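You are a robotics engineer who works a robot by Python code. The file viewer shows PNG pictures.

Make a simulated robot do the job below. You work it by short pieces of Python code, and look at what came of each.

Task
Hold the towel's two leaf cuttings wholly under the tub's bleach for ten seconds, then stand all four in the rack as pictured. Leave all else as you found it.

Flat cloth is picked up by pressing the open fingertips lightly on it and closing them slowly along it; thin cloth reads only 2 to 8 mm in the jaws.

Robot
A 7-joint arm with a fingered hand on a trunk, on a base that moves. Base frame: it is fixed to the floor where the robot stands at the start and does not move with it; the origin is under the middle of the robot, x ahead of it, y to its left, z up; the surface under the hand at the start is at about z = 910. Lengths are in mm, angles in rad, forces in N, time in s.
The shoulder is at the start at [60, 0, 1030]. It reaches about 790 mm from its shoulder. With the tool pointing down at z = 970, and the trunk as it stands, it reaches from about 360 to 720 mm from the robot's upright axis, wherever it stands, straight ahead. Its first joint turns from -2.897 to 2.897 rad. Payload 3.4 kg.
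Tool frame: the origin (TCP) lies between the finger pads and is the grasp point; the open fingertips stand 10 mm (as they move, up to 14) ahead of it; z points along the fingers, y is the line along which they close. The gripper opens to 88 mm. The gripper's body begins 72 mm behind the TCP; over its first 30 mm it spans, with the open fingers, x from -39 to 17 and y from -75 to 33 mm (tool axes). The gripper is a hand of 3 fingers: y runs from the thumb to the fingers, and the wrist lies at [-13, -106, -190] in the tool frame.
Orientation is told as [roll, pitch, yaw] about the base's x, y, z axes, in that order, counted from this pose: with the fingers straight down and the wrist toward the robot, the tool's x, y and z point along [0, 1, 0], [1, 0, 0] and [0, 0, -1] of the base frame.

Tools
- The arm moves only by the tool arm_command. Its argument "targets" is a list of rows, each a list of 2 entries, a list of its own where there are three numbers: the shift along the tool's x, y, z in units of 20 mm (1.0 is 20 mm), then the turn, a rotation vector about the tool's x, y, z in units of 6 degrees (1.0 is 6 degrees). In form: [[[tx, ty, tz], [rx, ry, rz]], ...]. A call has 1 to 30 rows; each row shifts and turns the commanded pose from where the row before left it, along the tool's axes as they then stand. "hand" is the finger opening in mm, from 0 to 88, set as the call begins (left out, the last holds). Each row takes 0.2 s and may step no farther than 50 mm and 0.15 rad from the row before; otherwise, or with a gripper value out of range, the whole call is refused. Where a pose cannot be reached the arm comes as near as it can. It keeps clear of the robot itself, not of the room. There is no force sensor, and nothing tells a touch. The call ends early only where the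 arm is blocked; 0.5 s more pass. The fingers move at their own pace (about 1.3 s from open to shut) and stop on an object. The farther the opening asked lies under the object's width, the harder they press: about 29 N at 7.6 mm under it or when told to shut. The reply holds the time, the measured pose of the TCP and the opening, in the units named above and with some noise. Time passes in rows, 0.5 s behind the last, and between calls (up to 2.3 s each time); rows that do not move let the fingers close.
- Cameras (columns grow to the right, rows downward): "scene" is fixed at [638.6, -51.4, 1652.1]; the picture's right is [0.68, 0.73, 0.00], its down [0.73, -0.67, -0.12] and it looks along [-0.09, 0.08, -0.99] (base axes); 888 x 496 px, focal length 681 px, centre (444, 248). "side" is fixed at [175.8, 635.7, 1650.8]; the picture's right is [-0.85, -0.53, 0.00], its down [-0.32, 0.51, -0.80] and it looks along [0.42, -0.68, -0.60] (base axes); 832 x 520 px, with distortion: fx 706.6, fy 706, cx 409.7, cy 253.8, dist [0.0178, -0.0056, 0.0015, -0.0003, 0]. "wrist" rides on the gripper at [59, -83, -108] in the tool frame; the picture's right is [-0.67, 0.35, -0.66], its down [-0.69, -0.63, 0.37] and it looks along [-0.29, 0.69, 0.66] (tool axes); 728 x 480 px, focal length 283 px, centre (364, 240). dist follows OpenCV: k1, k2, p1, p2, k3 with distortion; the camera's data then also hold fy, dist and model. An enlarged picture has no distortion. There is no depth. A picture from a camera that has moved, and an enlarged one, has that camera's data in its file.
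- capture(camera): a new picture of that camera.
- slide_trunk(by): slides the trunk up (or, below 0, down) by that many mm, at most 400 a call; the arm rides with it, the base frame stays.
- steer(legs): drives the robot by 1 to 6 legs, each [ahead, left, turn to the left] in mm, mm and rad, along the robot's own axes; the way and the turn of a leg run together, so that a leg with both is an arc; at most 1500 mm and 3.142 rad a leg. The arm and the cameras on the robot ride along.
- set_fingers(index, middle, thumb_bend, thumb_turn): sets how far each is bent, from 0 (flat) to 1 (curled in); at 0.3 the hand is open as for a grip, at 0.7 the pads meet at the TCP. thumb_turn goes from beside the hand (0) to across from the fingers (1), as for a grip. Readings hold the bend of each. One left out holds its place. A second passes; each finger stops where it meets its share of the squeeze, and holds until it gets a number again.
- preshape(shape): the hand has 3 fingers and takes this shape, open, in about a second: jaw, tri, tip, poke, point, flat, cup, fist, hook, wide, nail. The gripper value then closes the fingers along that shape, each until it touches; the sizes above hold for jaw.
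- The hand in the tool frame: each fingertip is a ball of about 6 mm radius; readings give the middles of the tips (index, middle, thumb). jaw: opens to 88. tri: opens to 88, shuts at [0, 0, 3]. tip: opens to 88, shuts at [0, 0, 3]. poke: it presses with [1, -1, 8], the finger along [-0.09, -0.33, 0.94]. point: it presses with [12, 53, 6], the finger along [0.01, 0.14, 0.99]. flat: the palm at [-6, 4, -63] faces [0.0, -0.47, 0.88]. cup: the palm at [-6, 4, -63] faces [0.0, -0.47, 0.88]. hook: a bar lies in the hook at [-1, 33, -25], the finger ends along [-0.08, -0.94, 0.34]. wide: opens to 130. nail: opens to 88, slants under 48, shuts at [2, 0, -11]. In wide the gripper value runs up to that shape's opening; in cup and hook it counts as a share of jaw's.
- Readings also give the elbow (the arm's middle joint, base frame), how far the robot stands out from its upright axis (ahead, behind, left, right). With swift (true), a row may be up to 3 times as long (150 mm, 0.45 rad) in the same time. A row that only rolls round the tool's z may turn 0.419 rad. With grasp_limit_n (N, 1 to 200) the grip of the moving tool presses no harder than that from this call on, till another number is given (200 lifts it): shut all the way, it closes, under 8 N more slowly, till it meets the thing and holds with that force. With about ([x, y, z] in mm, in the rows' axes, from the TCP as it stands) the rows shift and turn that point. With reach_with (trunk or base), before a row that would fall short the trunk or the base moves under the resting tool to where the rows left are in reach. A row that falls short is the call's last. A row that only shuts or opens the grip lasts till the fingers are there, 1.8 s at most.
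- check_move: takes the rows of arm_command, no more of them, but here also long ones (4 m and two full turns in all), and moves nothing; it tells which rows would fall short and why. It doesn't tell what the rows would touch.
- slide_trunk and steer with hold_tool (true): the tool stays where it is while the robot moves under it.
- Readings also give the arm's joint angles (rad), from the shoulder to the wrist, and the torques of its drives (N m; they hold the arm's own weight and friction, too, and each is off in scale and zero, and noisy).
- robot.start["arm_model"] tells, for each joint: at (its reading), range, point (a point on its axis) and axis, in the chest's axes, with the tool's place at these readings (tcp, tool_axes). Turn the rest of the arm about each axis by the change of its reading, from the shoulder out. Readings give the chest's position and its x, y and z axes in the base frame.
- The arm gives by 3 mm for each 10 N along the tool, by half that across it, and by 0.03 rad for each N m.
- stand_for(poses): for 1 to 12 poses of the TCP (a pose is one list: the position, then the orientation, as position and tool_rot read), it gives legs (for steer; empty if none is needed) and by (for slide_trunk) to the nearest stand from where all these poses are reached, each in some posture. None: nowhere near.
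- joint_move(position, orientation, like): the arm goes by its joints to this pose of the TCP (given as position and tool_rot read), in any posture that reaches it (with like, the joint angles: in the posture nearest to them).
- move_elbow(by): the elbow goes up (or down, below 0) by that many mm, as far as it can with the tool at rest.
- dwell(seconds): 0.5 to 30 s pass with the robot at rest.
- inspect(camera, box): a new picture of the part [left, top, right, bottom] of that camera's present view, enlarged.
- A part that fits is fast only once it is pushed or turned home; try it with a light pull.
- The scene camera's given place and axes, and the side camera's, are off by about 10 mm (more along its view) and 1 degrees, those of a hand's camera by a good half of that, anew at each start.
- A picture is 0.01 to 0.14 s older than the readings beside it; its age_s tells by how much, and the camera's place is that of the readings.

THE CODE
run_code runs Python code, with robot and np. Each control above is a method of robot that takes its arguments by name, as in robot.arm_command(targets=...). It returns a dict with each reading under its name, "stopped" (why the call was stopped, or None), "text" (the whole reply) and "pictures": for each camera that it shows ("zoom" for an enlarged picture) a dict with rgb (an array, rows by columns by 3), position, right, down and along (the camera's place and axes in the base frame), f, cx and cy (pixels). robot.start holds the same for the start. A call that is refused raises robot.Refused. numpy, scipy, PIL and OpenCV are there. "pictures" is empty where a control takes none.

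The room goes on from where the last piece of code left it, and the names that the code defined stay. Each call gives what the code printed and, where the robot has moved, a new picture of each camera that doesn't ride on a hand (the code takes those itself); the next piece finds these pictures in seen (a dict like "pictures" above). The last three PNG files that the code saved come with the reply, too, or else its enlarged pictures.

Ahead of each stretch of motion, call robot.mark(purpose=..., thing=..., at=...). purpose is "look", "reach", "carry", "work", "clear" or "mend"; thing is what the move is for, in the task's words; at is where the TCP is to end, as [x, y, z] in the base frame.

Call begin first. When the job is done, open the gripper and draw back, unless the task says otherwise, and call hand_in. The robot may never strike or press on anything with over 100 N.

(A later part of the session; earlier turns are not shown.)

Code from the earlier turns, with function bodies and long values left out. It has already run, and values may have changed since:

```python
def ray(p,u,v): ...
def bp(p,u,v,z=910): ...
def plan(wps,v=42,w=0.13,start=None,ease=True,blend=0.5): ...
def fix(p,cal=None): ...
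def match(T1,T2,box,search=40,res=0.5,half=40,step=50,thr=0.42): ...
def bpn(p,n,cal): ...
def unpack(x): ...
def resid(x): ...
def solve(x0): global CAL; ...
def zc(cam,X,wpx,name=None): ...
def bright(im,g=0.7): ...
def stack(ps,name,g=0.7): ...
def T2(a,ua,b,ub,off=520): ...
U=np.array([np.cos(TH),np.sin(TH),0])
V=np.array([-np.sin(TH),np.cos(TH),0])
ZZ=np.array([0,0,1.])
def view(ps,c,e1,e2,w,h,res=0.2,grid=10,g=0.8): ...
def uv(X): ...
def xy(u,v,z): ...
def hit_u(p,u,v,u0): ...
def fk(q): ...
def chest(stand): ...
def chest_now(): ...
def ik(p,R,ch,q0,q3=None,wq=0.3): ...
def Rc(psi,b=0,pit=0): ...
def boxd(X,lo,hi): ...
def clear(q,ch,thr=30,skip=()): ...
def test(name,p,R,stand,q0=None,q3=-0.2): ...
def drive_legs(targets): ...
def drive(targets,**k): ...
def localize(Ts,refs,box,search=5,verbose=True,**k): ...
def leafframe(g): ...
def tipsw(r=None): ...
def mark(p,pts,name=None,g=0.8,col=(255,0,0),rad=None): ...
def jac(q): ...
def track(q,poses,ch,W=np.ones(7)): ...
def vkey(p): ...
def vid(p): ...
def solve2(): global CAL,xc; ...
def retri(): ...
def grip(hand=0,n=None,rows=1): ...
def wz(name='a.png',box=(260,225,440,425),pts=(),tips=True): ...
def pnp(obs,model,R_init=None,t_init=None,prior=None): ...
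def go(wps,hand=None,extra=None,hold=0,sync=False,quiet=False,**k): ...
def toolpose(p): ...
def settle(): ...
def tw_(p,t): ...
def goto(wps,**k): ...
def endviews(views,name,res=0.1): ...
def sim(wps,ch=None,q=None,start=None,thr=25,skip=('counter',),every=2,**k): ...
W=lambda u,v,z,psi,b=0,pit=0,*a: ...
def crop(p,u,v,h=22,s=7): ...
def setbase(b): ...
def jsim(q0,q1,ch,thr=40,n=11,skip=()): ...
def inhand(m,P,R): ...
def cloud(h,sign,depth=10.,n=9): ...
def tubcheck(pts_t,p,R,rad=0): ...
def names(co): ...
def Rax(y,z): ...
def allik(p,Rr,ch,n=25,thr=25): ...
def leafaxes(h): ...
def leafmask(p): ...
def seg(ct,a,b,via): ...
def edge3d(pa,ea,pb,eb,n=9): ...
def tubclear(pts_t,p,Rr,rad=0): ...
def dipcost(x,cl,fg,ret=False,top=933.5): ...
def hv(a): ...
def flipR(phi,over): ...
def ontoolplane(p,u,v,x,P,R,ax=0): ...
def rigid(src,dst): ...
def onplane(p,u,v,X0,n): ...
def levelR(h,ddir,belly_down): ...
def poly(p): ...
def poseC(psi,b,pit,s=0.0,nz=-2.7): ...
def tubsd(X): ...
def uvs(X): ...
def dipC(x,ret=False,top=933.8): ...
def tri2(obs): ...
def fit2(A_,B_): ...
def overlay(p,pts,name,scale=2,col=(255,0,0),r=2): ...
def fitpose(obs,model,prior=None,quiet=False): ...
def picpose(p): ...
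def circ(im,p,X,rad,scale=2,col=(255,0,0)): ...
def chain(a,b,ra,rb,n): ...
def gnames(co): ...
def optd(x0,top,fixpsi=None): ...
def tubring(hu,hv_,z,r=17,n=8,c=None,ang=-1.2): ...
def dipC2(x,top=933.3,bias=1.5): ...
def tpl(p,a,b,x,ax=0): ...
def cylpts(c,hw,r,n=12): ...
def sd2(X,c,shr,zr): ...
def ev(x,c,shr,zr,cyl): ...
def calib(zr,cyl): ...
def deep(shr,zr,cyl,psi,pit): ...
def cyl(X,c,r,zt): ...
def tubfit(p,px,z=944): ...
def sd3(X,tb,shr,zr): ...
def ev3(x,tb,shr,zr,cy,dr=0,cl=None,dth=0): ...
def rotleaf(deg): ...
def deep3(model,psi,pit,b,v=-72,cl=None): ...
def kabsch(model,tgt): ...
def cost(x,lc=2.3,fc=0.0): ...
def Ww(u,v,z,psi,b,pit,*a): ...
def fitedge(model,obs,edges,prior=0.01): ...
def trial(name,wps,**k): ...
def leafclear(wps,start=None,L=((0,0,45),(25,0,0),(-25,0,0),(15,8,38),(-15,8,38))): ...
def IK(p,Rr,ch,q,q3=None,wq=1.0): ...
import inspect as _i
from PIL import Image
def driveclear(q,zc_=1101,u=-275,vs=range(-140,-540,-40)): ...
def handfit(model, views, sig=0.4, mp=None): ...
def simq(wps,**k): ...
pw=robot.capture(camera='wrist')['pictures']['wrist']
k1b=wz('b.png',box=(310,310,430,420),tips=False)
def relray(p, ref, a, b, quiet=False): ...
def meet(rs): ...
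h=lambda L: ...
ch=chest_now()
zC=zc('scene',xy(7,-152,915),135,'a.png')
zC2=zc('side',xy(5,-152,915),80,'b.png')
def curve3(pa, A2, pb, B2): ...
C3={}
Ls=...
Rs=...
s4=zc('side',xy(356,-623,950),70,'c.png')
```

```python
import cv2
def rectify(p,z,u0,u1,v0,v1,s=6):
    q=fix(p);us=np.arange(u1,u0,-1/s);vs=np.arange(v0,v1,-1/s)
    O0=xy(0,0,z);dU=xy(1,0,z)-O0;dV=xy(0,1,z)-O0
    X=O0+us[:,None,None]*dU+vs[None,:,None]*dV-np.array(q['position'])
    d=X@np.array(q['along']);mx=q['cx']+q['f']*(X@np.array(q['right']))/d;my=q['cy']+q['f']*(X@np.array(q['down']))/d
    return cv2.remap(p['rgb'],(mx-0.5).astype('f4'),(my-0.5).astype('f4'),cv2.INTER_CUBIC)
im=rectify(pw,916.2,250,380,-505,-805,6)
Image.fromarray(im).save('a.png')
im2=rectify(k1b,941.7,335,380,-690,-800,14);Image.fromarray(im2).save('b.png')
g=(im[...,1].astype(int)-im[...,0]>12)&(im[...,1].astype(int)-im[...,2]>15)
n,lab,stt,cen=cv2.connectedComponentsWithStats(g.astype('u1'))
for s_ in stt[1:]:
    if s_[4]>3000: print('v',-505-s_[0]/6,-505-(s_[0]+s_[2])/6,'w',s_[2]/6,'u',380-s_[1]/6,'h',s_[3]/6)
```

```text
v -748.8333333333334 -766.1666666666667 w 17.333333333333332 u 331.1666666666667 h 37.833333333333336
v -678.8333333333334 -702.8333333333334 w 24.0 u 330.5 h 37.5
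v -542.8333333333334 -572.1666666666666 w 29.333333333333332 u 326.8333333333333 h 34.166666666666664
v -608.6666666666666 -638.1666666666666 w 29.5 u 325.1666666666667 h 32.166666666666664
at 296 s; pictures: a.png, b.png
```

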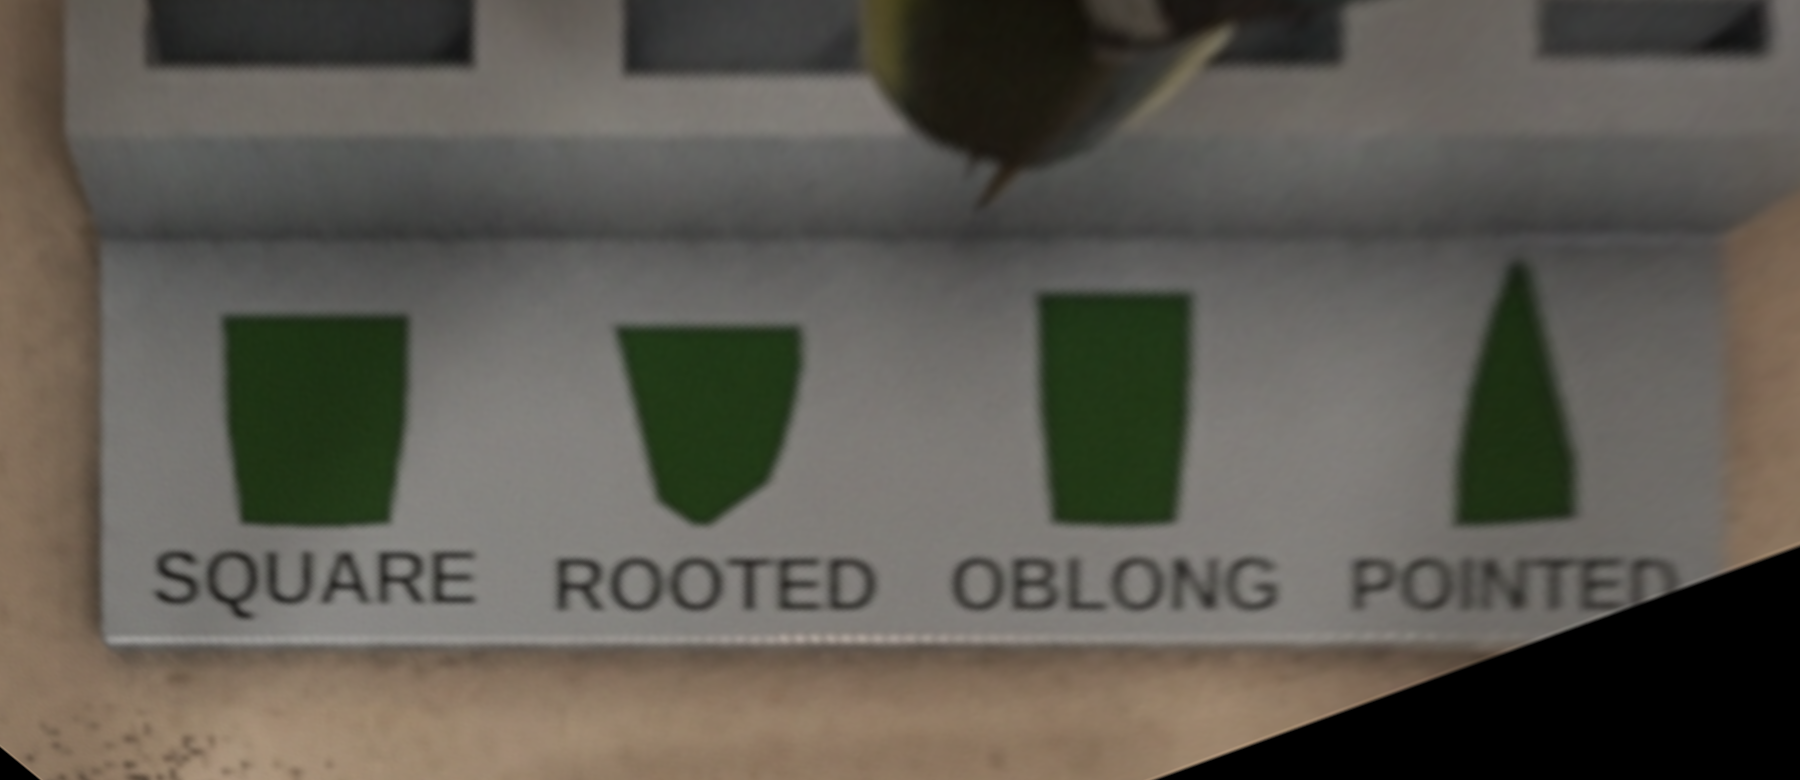

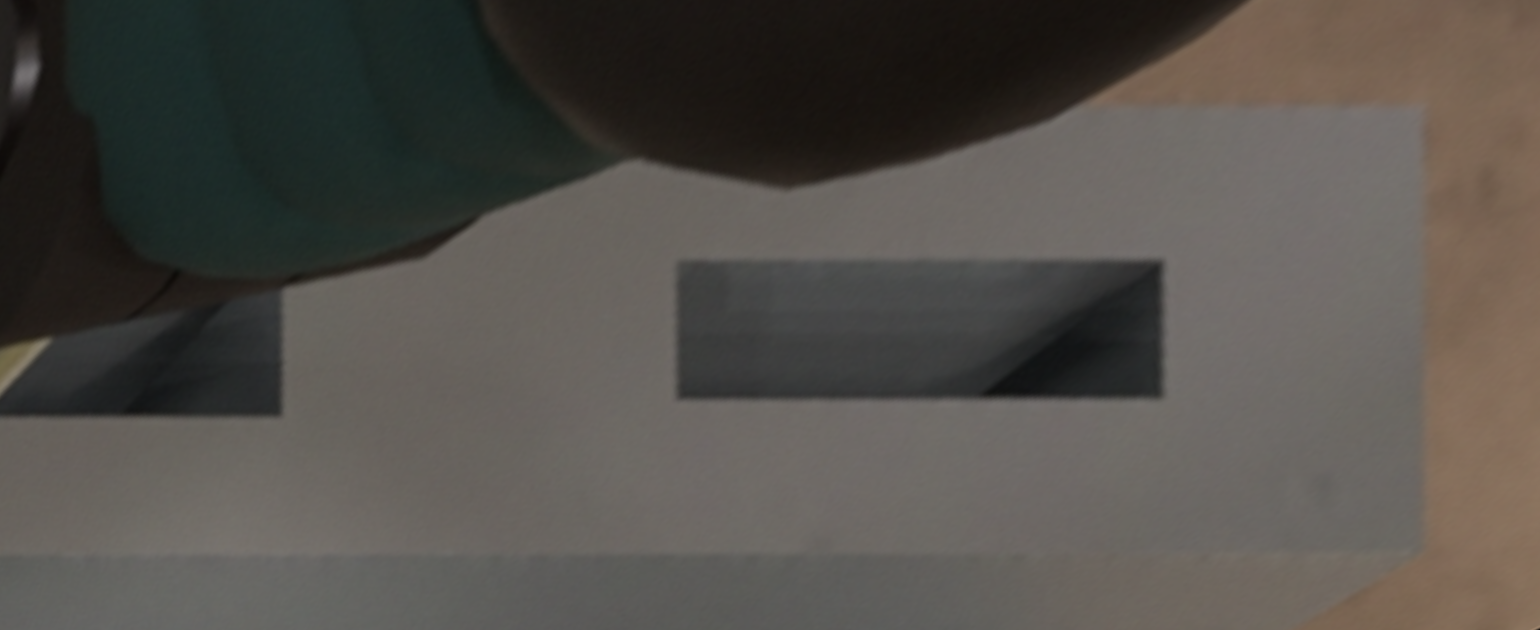

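```python
sp_=robot.start['pictures']
Image.fromarray(sp_['scene']['rgb']).resize((1776,992),Image.LANCZOS).save('a.png');Image.fromarray(sp_['side']['rgb']).resize((1664,1040),Image.LANCZOS).save('b.png')
```

```text
at 296 s; pictures: a.png, b.png
```

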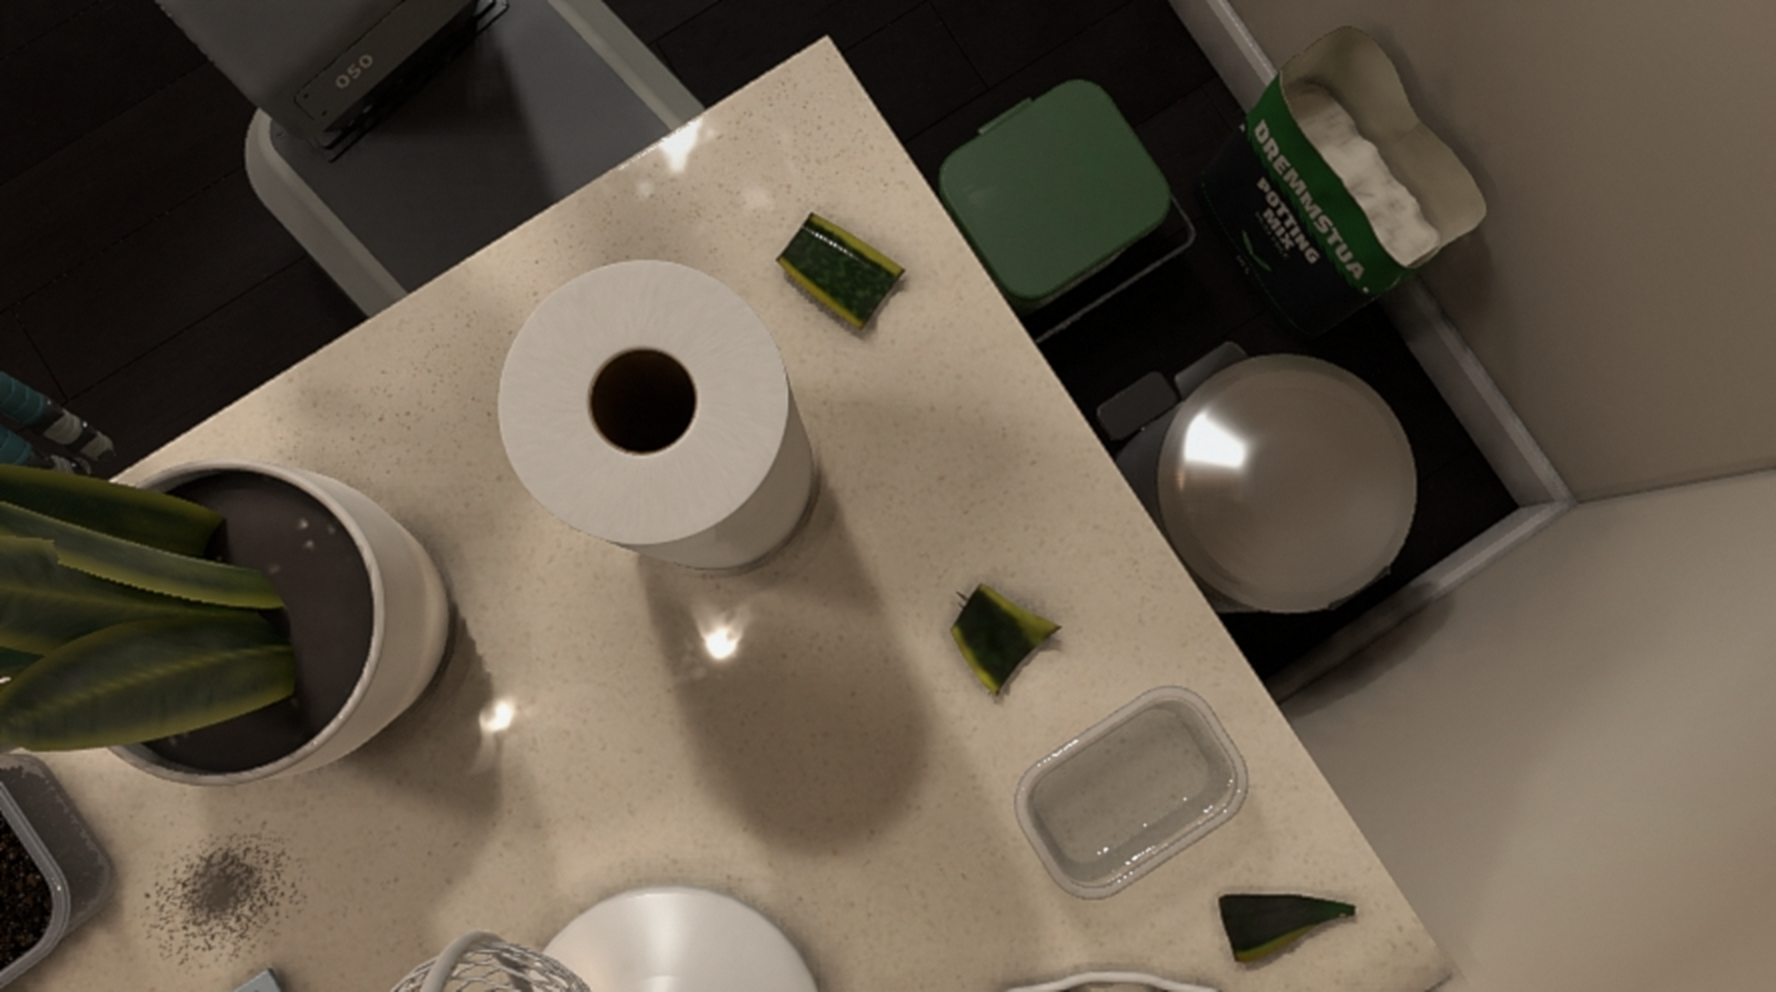

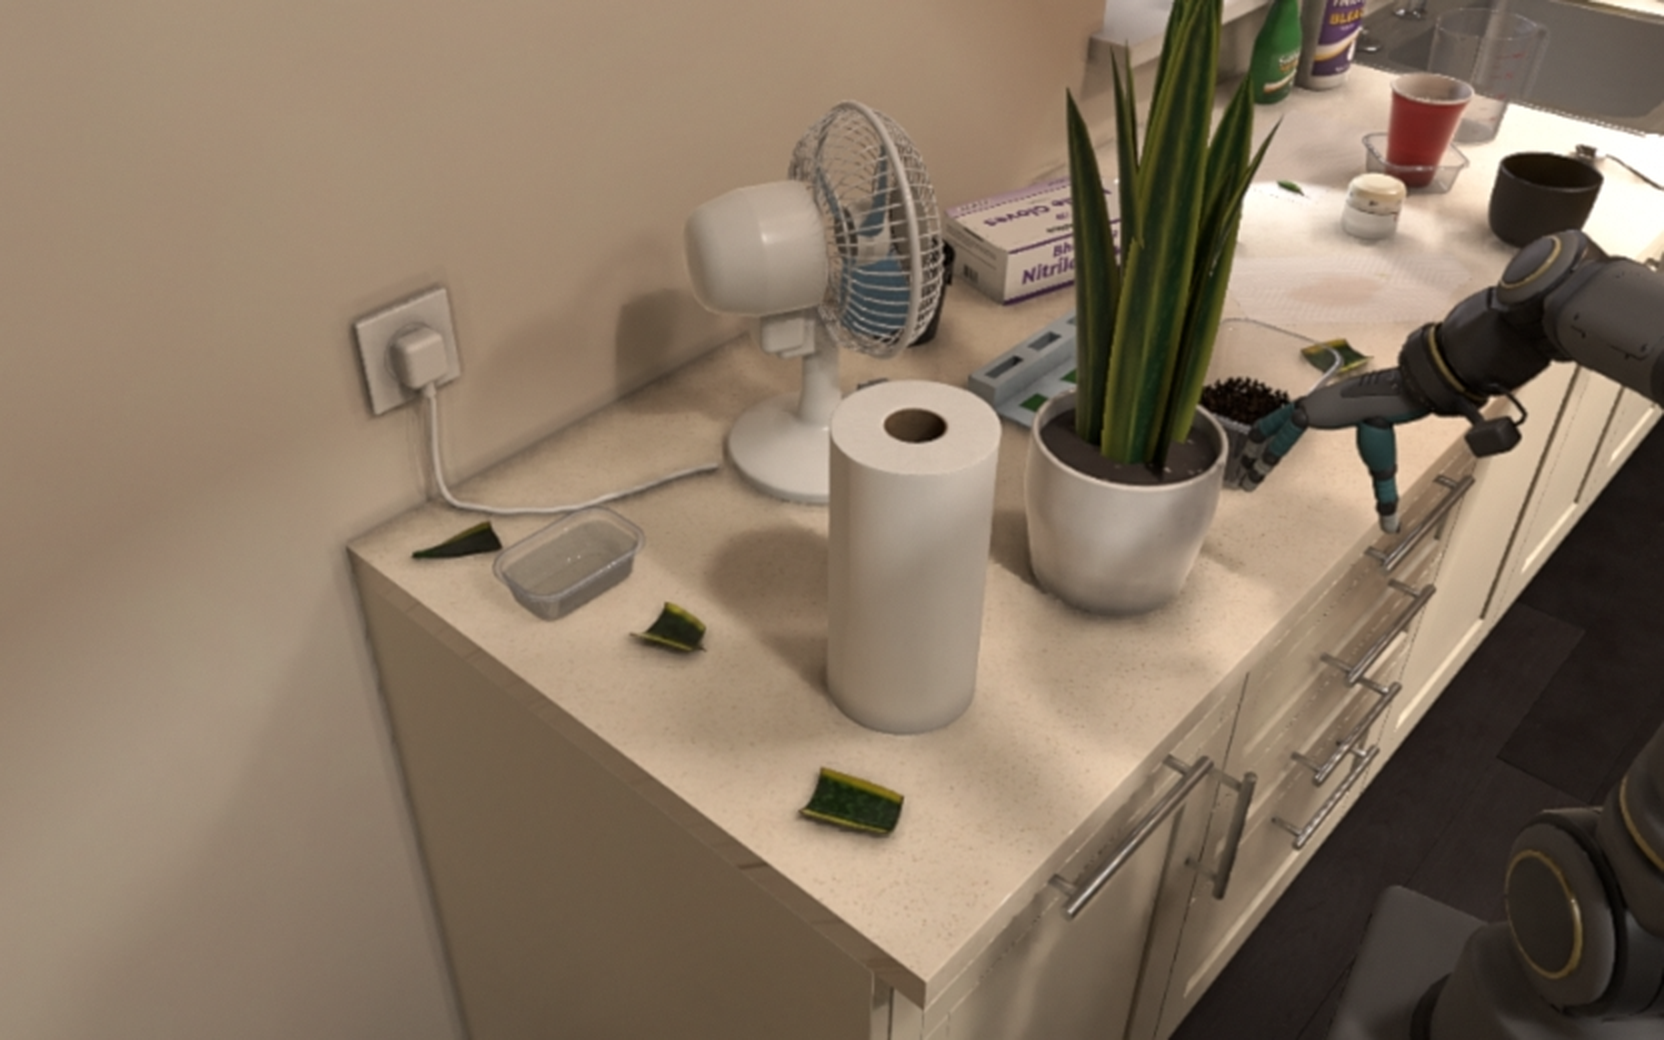

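```python
def ak(t,ch,n=25,thr=50,m=6):
    o=allik(t[0],t[1],ch,n=n,thr=thr)
    for x in o[:m]: print('  ',round(float(x[0]),2),x[1],x[2],x[3])
    return o
for nm,t in {'C up':W(-12,-154,915,180,0,-88),'D up':W(-12,-48,918,188,0,-88),'C pre':W(-55,-154,917,0,0,88)}.items():
    print(nm,np.round(t[1][:,2]@np.array([U,V,ZZ]).T,2));o=ak(t,ch,m=8)
```

```text
C up [ 1. -0. -0.]
   0.6 [-1.2, 0.72, 0.37, 1.97, -1.42, 1.15, -0.57] {'counter': (25, 'hand10')} [-154.0, -323.0, 1278.0]
   0.6 [-2.0, 0.76, -0.52, 1.97, 2.26, -0.73, 2.35] {'counter': (25, 'hand10')} [-281.0, -319.0, 1271.0]
   0.52 [-2.34, 1.0, -0.93, 1.97, -0.28, 0.56, -1.22] {'counter': (25, 'hand10')} [-354.0, -325.0, 1227.0]
   0.49 [-1.6, 0.68, -0.08, 1.97, 1.95, -0.93, 2.51] {'counter': (25, 'hand10')} [-216.0, -319.0, 1284.0]
   0.45 [-2.41, 1.09, -1.02, 1.97, -0.05, 0.54, -1.4] {'counter': (25, 'hand10')} [-372.0, -328.0, 1208.0]
   0.42 [-0.83, 0.9, 0.8, 1.97, 1.48, -1.43, 2.58] {'counter': (25, 'hand10')} [-82.0, -333.0, 1246.0]
   0.42 [-1.05, 0.77, 0.54, 1.97, 1.64, -1.24, 2.59] {'counter': (25, 'hand10')} [-127.0, -326.0, 1270.0]
   0.42 [-1.04, 0.77, 0.55, 1.97, 1.63, -1.25, 2.59] {'counter': (25, 'hand10')} [-125.0, -326.0, 1269.0]
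D up [ 1.   0.1 -0. ]
   1.0 [-1.77, 0.9, -0.3, 1.57, -0.95, 0.83, -0.98] {'counter': (25, 'hand10')} [-247.0, -288.0, 1240.0]
   1.0 [-1.61, 0.87, -0.1, 1.57, -1.12, 0.92, -0.91] {'counter': (25, 'hand10')} [-219.0, -288.0, 1244.0]
   0.89 [-1.31, 0.9, 0.31, 1.57, -1.4, 1.12, -0.84] {'counter': (25, 'hand10')} [-164.0, -291.0, 1240.0]
   0.89 [-1.3, 0.9, 0.31, 1.57, -1.4, 1.12, -0.84] {'counter': (25, 'hand10')} [-163.0, -291.0, 1240.0]
   0.78 [-1.65, 0.87, -0.14, 1.57, 2.05, -0.91, 2.22] {'counter': (25, 'hand10')} [-225.0, -288.0, 1244.0]
   0.78 [-2.08, 1.04, -0.73, 1.57, -0.45, 0.67, -1.26] {'counter': (25, 'hand10')} [-308.0, -290.0, 1212.0]
   0.73 [-1.46, 0.87, 0.11, 1.57, 1.88, -1.02, 2.28] {'counter': (25, 'hand10')} [-191.0, -289.0, 1244.0]
   0.72 [-1.45, 0.87, 0.11, 1.57, 1.87, -1.02, 2.28] {'counter': (25, 'hand10')} [-190.0, -289.0, 1244.0]
C pre [ 1. -0. -0.]
   0.2 [-2.13, 1.48, -0.45, 1.61, 1.98, -1.8, -0.28] {} [-339.0, -279.0, 1095.0]
   0.02 [-1.91, 1.4, -0.24, 1.61, 1.78, -1.99, -0.22] {} [-293.0, -259.0, 1113.0]
   0.0 [-2.73, 2.06, -1.05, 1.61, -0.31, 1.33, 2.35] {'plat': (-24, 'fore')} [-405.0, -393.0, 966.0]
   0.0 [-1.89, 1.4, -0.22, 1.61, 1.76, -2.01, -0.21] {} [-288.0, -258.0, 1114.0]
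   0.0 [-1.89, 1.4, -0.22, 1.61, 1.76, -2.01, -0.21] {} [-288.0, -258.0, 1114.0]
   0.0 [-1.89, 1.4, -0.22, 1.61, 1.76, -2.01, -0.21] {} [-288.0, -258.0, 1114.0]
at 296 s; pictures: none, as the robot has not moved
```

```python
def jway(q0,q1,ch,ts,sp=None):
    out=[]
    for t in ts:
        o=fk(np.array(q0)+(np.array(q1)-np.array(q0))*t,ch);out.append((o[0],o[1]) if sp is None else (o[0],o[1],sp))
    return out
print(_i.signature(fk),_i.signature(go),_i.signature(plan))
ch=chest_now()
tC=W(-62,-154,916,180,0,-88)
qC=IK(tC[0],tC[1],ch,np.array([-1.6,0.68,-0.08,1.97,-1.19,0.93,-0.63]),q3=-0.1);print(np.round(qC,2).tolist())
qT=np.array([-0.52,-0.77,-0.26,2.55,0.28,0.84,-0.81])
jsim(qT,qC,ch,thr=70,n=11)
```

```text
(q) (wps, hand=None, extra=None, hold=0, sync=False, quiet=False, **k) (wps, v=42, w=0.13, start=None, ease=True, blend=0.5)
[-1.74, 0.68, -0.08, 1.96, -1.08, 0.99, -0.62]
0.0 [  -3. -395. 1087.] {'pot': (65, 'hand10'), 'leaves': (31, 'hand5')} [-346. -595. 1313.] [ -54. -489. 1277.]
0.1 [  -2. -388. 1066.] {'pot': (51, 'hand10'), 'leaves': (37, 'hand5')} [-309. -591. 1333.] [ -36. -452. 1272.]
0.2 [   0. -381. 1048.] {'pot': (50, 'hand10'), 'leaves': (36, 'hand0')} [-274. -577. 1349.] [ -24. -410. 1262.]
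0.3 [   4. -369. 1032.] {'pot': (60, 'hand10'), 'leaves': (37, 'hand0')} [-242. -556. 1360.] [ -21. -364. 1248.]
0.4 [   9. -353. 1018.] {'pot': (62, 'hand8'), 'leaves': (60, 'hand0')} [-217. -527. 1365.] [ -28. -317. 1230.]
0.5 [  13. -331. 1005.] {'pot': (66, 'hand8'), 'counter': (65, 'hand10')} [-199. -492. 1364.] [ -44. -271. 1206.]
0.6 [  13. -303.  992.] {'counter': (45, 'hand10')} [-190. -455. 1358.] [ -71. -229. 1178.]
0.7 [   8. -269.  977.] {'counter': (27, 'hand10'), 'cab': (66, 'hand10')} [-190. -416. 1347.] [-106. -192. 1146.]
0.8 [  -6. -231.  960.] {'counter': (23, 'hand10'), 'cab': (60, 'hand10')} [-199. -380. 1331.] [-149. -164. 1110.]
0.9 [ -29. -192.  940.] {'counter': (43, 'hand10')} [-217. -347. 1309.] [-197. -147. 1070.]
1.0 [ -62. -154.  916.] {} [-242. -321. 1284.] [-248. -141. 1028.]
at 296 s; pictures: none, as the robot has not moved
```

```python
def fkw(q,ch):
    o=fk(np.array(q));return ch[0]+ch[1]@o[0],ch[1]@o[1]
def jway(q0,q1,ch,ts,du=None):
    out=[]
    for i,t in enumerate(ts):
        p,Rr=fkw(np.array(q0)+(np.array(q1)-np.array(q0))*t,ch)
        if du is not None: p=p+U*du[i]
        out.append((p,Rr))
    return out
print(uv(fkw(qC,ch)[0]))
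back=[W(353.3,-622,1000,0,0,7.5,22),W(300,-628,1045,0,0,6),W(110,-640,1075,0,0,-5),Ww(-40,-630,1270,28,0,0),Ww(-56,-560,1278,52,0,0),Ww(-56,-480,1278,57,0,0)]
mid=jway(qT,qC,ch,[0.25,0.45,0.65,0.83],du=[-8,-22,-45,-50])
wC=back+mid+[tC]
sim(wC,thr=50,every=2,skip=())
```

```text
[ -62. -154.  916.]
0 [0.21, 0.61, -0.09, 1.56, 0.89, 0.31, -1.04] e0 [ -41. -550. 1296.] [ 221. -636. 1150.] {}
2 [0.13, 0.45, -0.21, 1.64, 0.78, 0.42, -0.91] e0 [ -71. -535. 1322.] [ 197. -638. 1200.] {}
4 [0.09, 0.2, -0.3, 1.87, 0.65, 0.5, -0.85] e0 [-132. -527. 1352.] [ 135. -644. 1236.] {}
6 [0.09, -0.06, -0.36, 2.08, 0.44, 0.59, -0.76] e0 [-197. -523. 1364.] [  69. -649. 1258.] {}
8 [0.12, -0.29, -0.38, 2.24, 0.31, 0.71, -0.77] e0 [-257. -517. 1362.] [  11. -649. 1273.] {}
10 [0.05, -0.45, -0.44, 2.36, 0.36, 0.79, -1.01] e0 [-300. -519. 1351.] [ -22. -638. 1271.] {}
12 [-0.01, -0.61, -0.44, 2.45, 0.36, 0.9, -1.15] e0 [-336. -525. 1334.] [ -44. -617. 1271.] {}
14 [-0.1, -0.73, -0.34, 2.52, 0.38, 1.0, -1.18] e0 [-361. -536. 1318.] [ -54. -574. 1276.] {'leaves': (34, 'hand9')}
16 [-0.22, -0.76, -0.13, 2.56, 0.48, 0.96, -1.07] e0 [-364. -547. 1315.] [ -56. -507. 1278.] {'leaves': (35, 'hand5')}
18 [-0.27, -0.66, 0.03, 2.51, 0.45, 0.91, -1.03] e0 [-341. -543. 1330.] [ -46. -456. 1275.] {'leaves': (44, 'hand5')}
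20 [-0.28, -0.53, 0.17, 2.46, 0.32, 0.91, -1.02] e0 [-313. -532. 1345.] [ -34. -415. 1266.] {'leaves': (44, 'hand2')}
22 [-0.28, -0.41, 0.32, 2.41, 0.16, 0.89, -0.98] e0 [-287. -519. 1355.] [ -33. -369. 1251.] {'leaves': (47, 'hand0')}
24 [-0.29, -0.29, 0.5, 2.37, -0.02, 0.88, -0.89] e0 [-263. -507. 1361.] [ -46. -321. 1232.] {}
26 [-0.31, -0.15, 0.68, 2.32, -0.26, 0.9, -0.75] e0 [-233. -493. 1364.] [ -71. -275. 1209.] {}
28 [-0.38, 0.04, 0.84, 2.27, -0.55, 0.98, -0.55] e0 [-192. -474. 1362.] [-108. -233. 1182.] {}
30 [-0.55, 0.27, 0.87, 2.2, -0.84, 1.12, -0.4] e0 [-149. -439. 1347.] [-149. -197. 1150.] {}
32 [-0.76, 0.49, 0.83, 2.12, -1.06, 1.26, -0.35] e0 [-127. -394. 1322.] [-193. -169. 1115.] {}
34 [-0.92, 0.66, 0.77, 2.04, -1.25, 1.35, -0.39] e0 [-124. -353. 1294.] [-226. -151. 1078.] {}
36 [-1.05, 0.79, 0.69, 1.98, -1.44, 1.38, -0.47] e0 [-129. -322. 1266.] [-245. -143. 1038.] {}
37 [-1.07, 0.82, 0.67, 1.96, -1.48, 1.38, -0.49] e0 [-131. -316. 1260.] [-248. -141. 1028.] {}
rows 38 maxerr 0.0 max dq [0.1 0.1 0.1 0.1 0.2 0.1 0.1] worst {'leaves': (33, 'hand9', 15)} end [-1.07, 0.82, 0.67, 1.96, -1.48, 1.38, -0.49]
at 296 s; pictures: none, as the robot has not moved
```

```python
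robot.mark(purpose='clear',thing='rooted leaf cutting',at=[float(x) for x in back[3][0]])
r=goto(back[:4])
kk=robot.capture(camera='wrist')['pictures']['wrist'];Image.fromarray(kk['rgb']).resize((1456,960),Image.LANCZOS).save('wrist.png')
w2=back[4:]+mid+[tC]
sim(w2,thr=50,every=4,skip=())
```

```text
t 298.9 stopped None gap 19.2 q [0.024, -0.553, -0.442, 2.414, 0.367, 0.869, -1.133] 
 uv [  46.4 -569.6 1081.8] err [-1.  -0.8  1.8] rot err [-0.4  0.2  0.1] elbow [-328. -519. 1341.] 
 tips [[58.2, -557.3, 1077.9], [65.2, -569.7, 1079.3], [32.0, -576.6, 1078.9]] tq [-0.34, -1.26, 0.66, -4.44, 0.25, -0.1, 0.0]
0 [0.01, -0.59, -0.42, 2.44, 0.37, 0.9, -1.15] e0 [-335. -523. 1336.] [ -44. -619. 1273.] {}
4 [-0.2, -0.75, -0.14, 2.55, 0.48, 0.96, -1.09] e0 [-365. -545. 1316.] [ -56. -511. 1278.] {'leaves': (35, 'hand5')}
8 [-0.27, -0.52, 0.17, 2.45, 0.33, 0.91, -1.03] e0 [-315. -531. 1345.] [ -34. -417. 1267.] {'leaves': (44, 'hand2')}
12 [-0.28, -0.29, 0.5, 2.36, -0.01, 0.88, -0.9] e0 [-264. -507. 1360.] [ -46. -323. 1233.] {}
16 [-0.37, 0.04, 0.83, 2.26, -0.55, 0.98, -0.56] e0 [-194. -474. 1361.] [-107. -234. 1182.] {}
20 [-0.75, 0.48, 0.83, 2.12, -1.06, 1.26, -0.35] e0 [-129. -395. 1322.] [-193. -169. 1116.] {}
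24 [-1.04, 0.79, 0.69, 1.98, -1.44, 1.38, -0.47] e0 [-131. -324. 1266.] [-245. -143. 1038.] {}
25 [-1.07, 0.82, 0.67, 1.96, -1.48, 1.38, -0.5] e0 [-133. -317. 1260.] [-248. -141. 1028.] {}
rows 26 maxerr 0.0 max dq [0.1 0.1 0.1 0.  0.2 0.1 0.1] worst {'leaves': (33, 'hand9', 3)} end [-1.07, 0.82, 0.67, 1.96, -1.48, 1.38, -0.5]
at 299 s; pictures: scene, side, wrist.png
```

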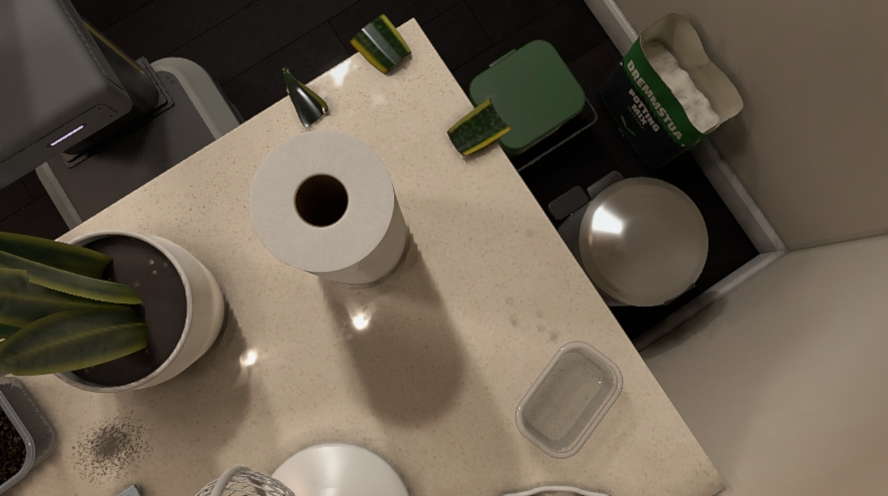

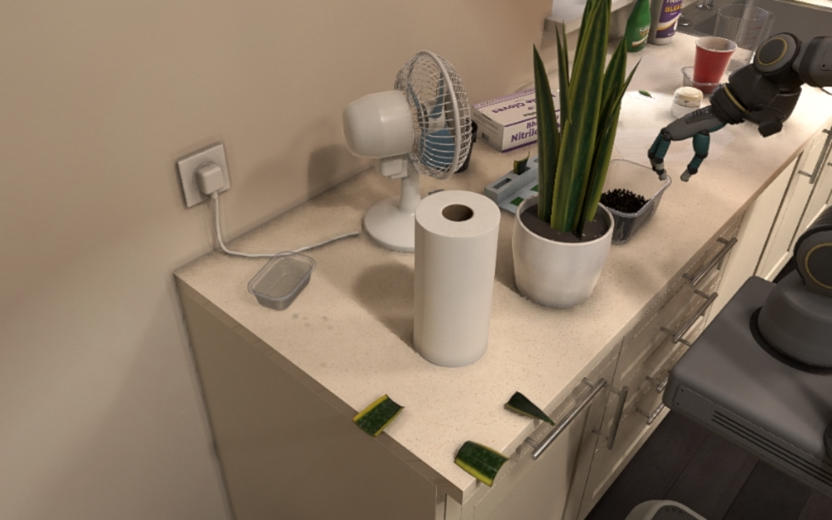

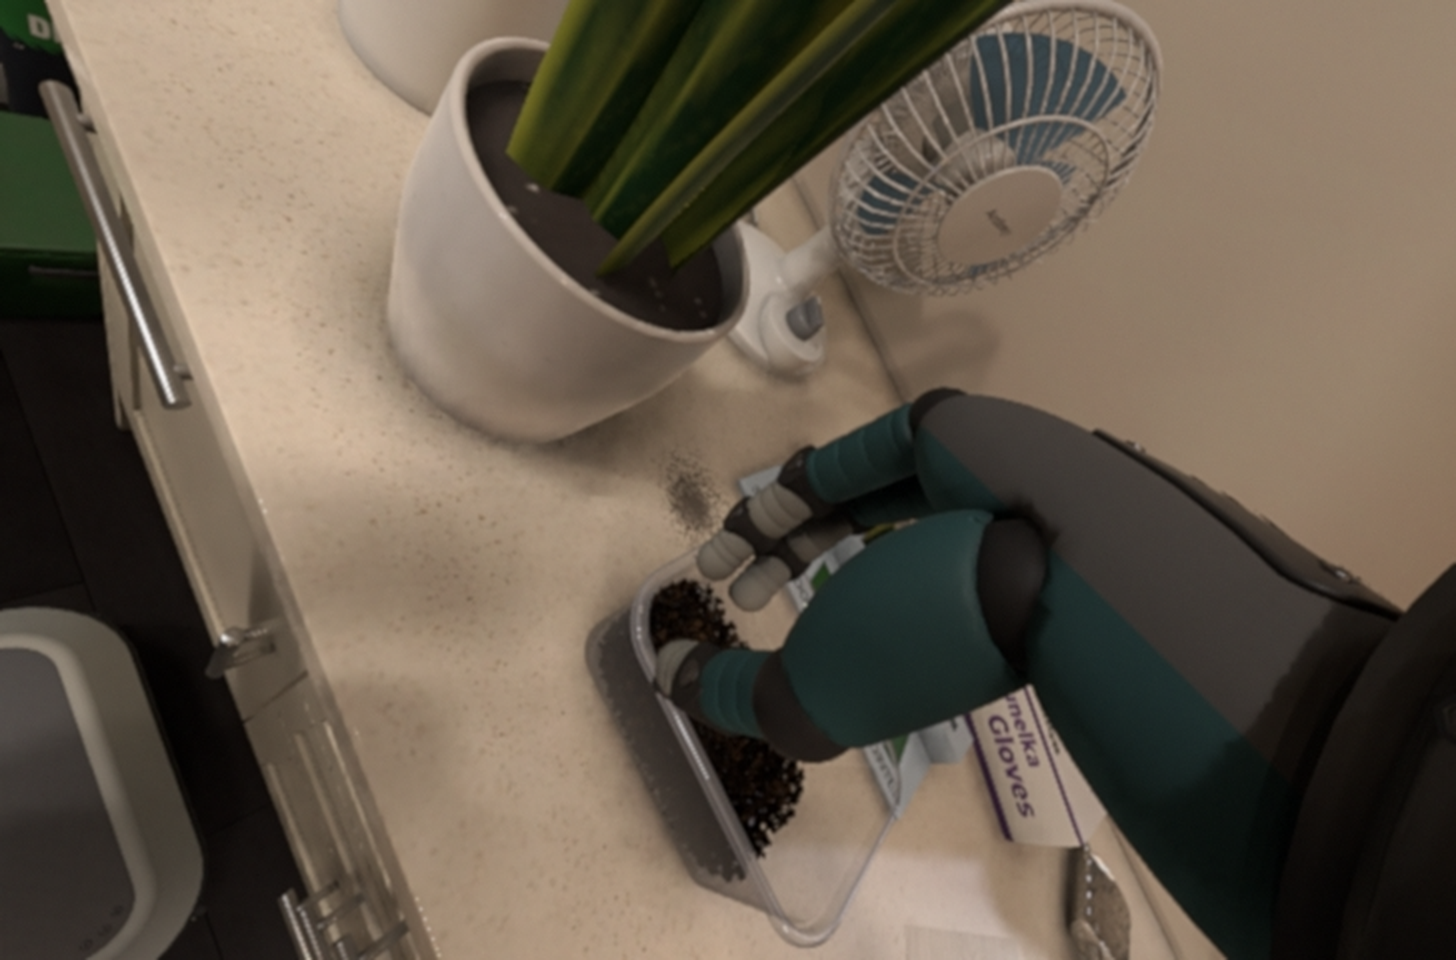

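```python
tC=W(-48,-154,914,180,0,-88,25)
w2=back[4:]+mid+[W(-64,-160,919,178,0,-86),tC]
simq(w2)
robot.mark(purpose='reach',thing='pointed leaf cutting',at=[float(x) for x in tC[0]])
r=goto(w2)
c1=wz('a.png',box=(250,230,430,400))
cs1=zc('side',xy(-20,-152,915),100,'b.png');cc1=zc('scene',xy(-15,-152,915),150,'c.png')
Image.fromarray(cs1['rgb']).resize((1664,1040),Image.LANCZOS).save('b.png');Image.fromarray(cc1['rgb']).resize((1776,992),Image.LANCZOS).save('c.png')
```

```text
26 [-1.04, 0.82, 0.65, 1.96, -1.51, 1.36, -0.51] e0 [-127. -320. 1260.] [-234. -141. 1026.] {}
    rows 27 maxerr 0.0 max dq [0.1 0.1 0.1 0.  0.1 0.1 0.1] worst {'leaves': (33, 'hand9', 3), 'pot': (58, 'hand10', 8)} end [-1.04, 0.82, 0.65, 1.96, -1.51, 1.36, -0.51]
t 305.1 stopped None gap 19.2 q [-1.063, 0.805, 0.628, 1.953, -1.485, 1.339, -0.517] 
 uv [ -47.2 -149.1  917.3] err [0.8 4.9 3.3] rot err [ 0.3 -0.1 -0.2] elbow [-133. -322. 1259.] 
 tips [[-43.9, -154.3, 901.1], [-45.2, -140.0, 900.8], [-43.6, -149.8, 933.3]] tq [0.51, -10.15, 1.97, -2.11, -0.33, 0.41, -0.04]
at 305 s; pictures: scene, side, a.png, b.png, c.png
```

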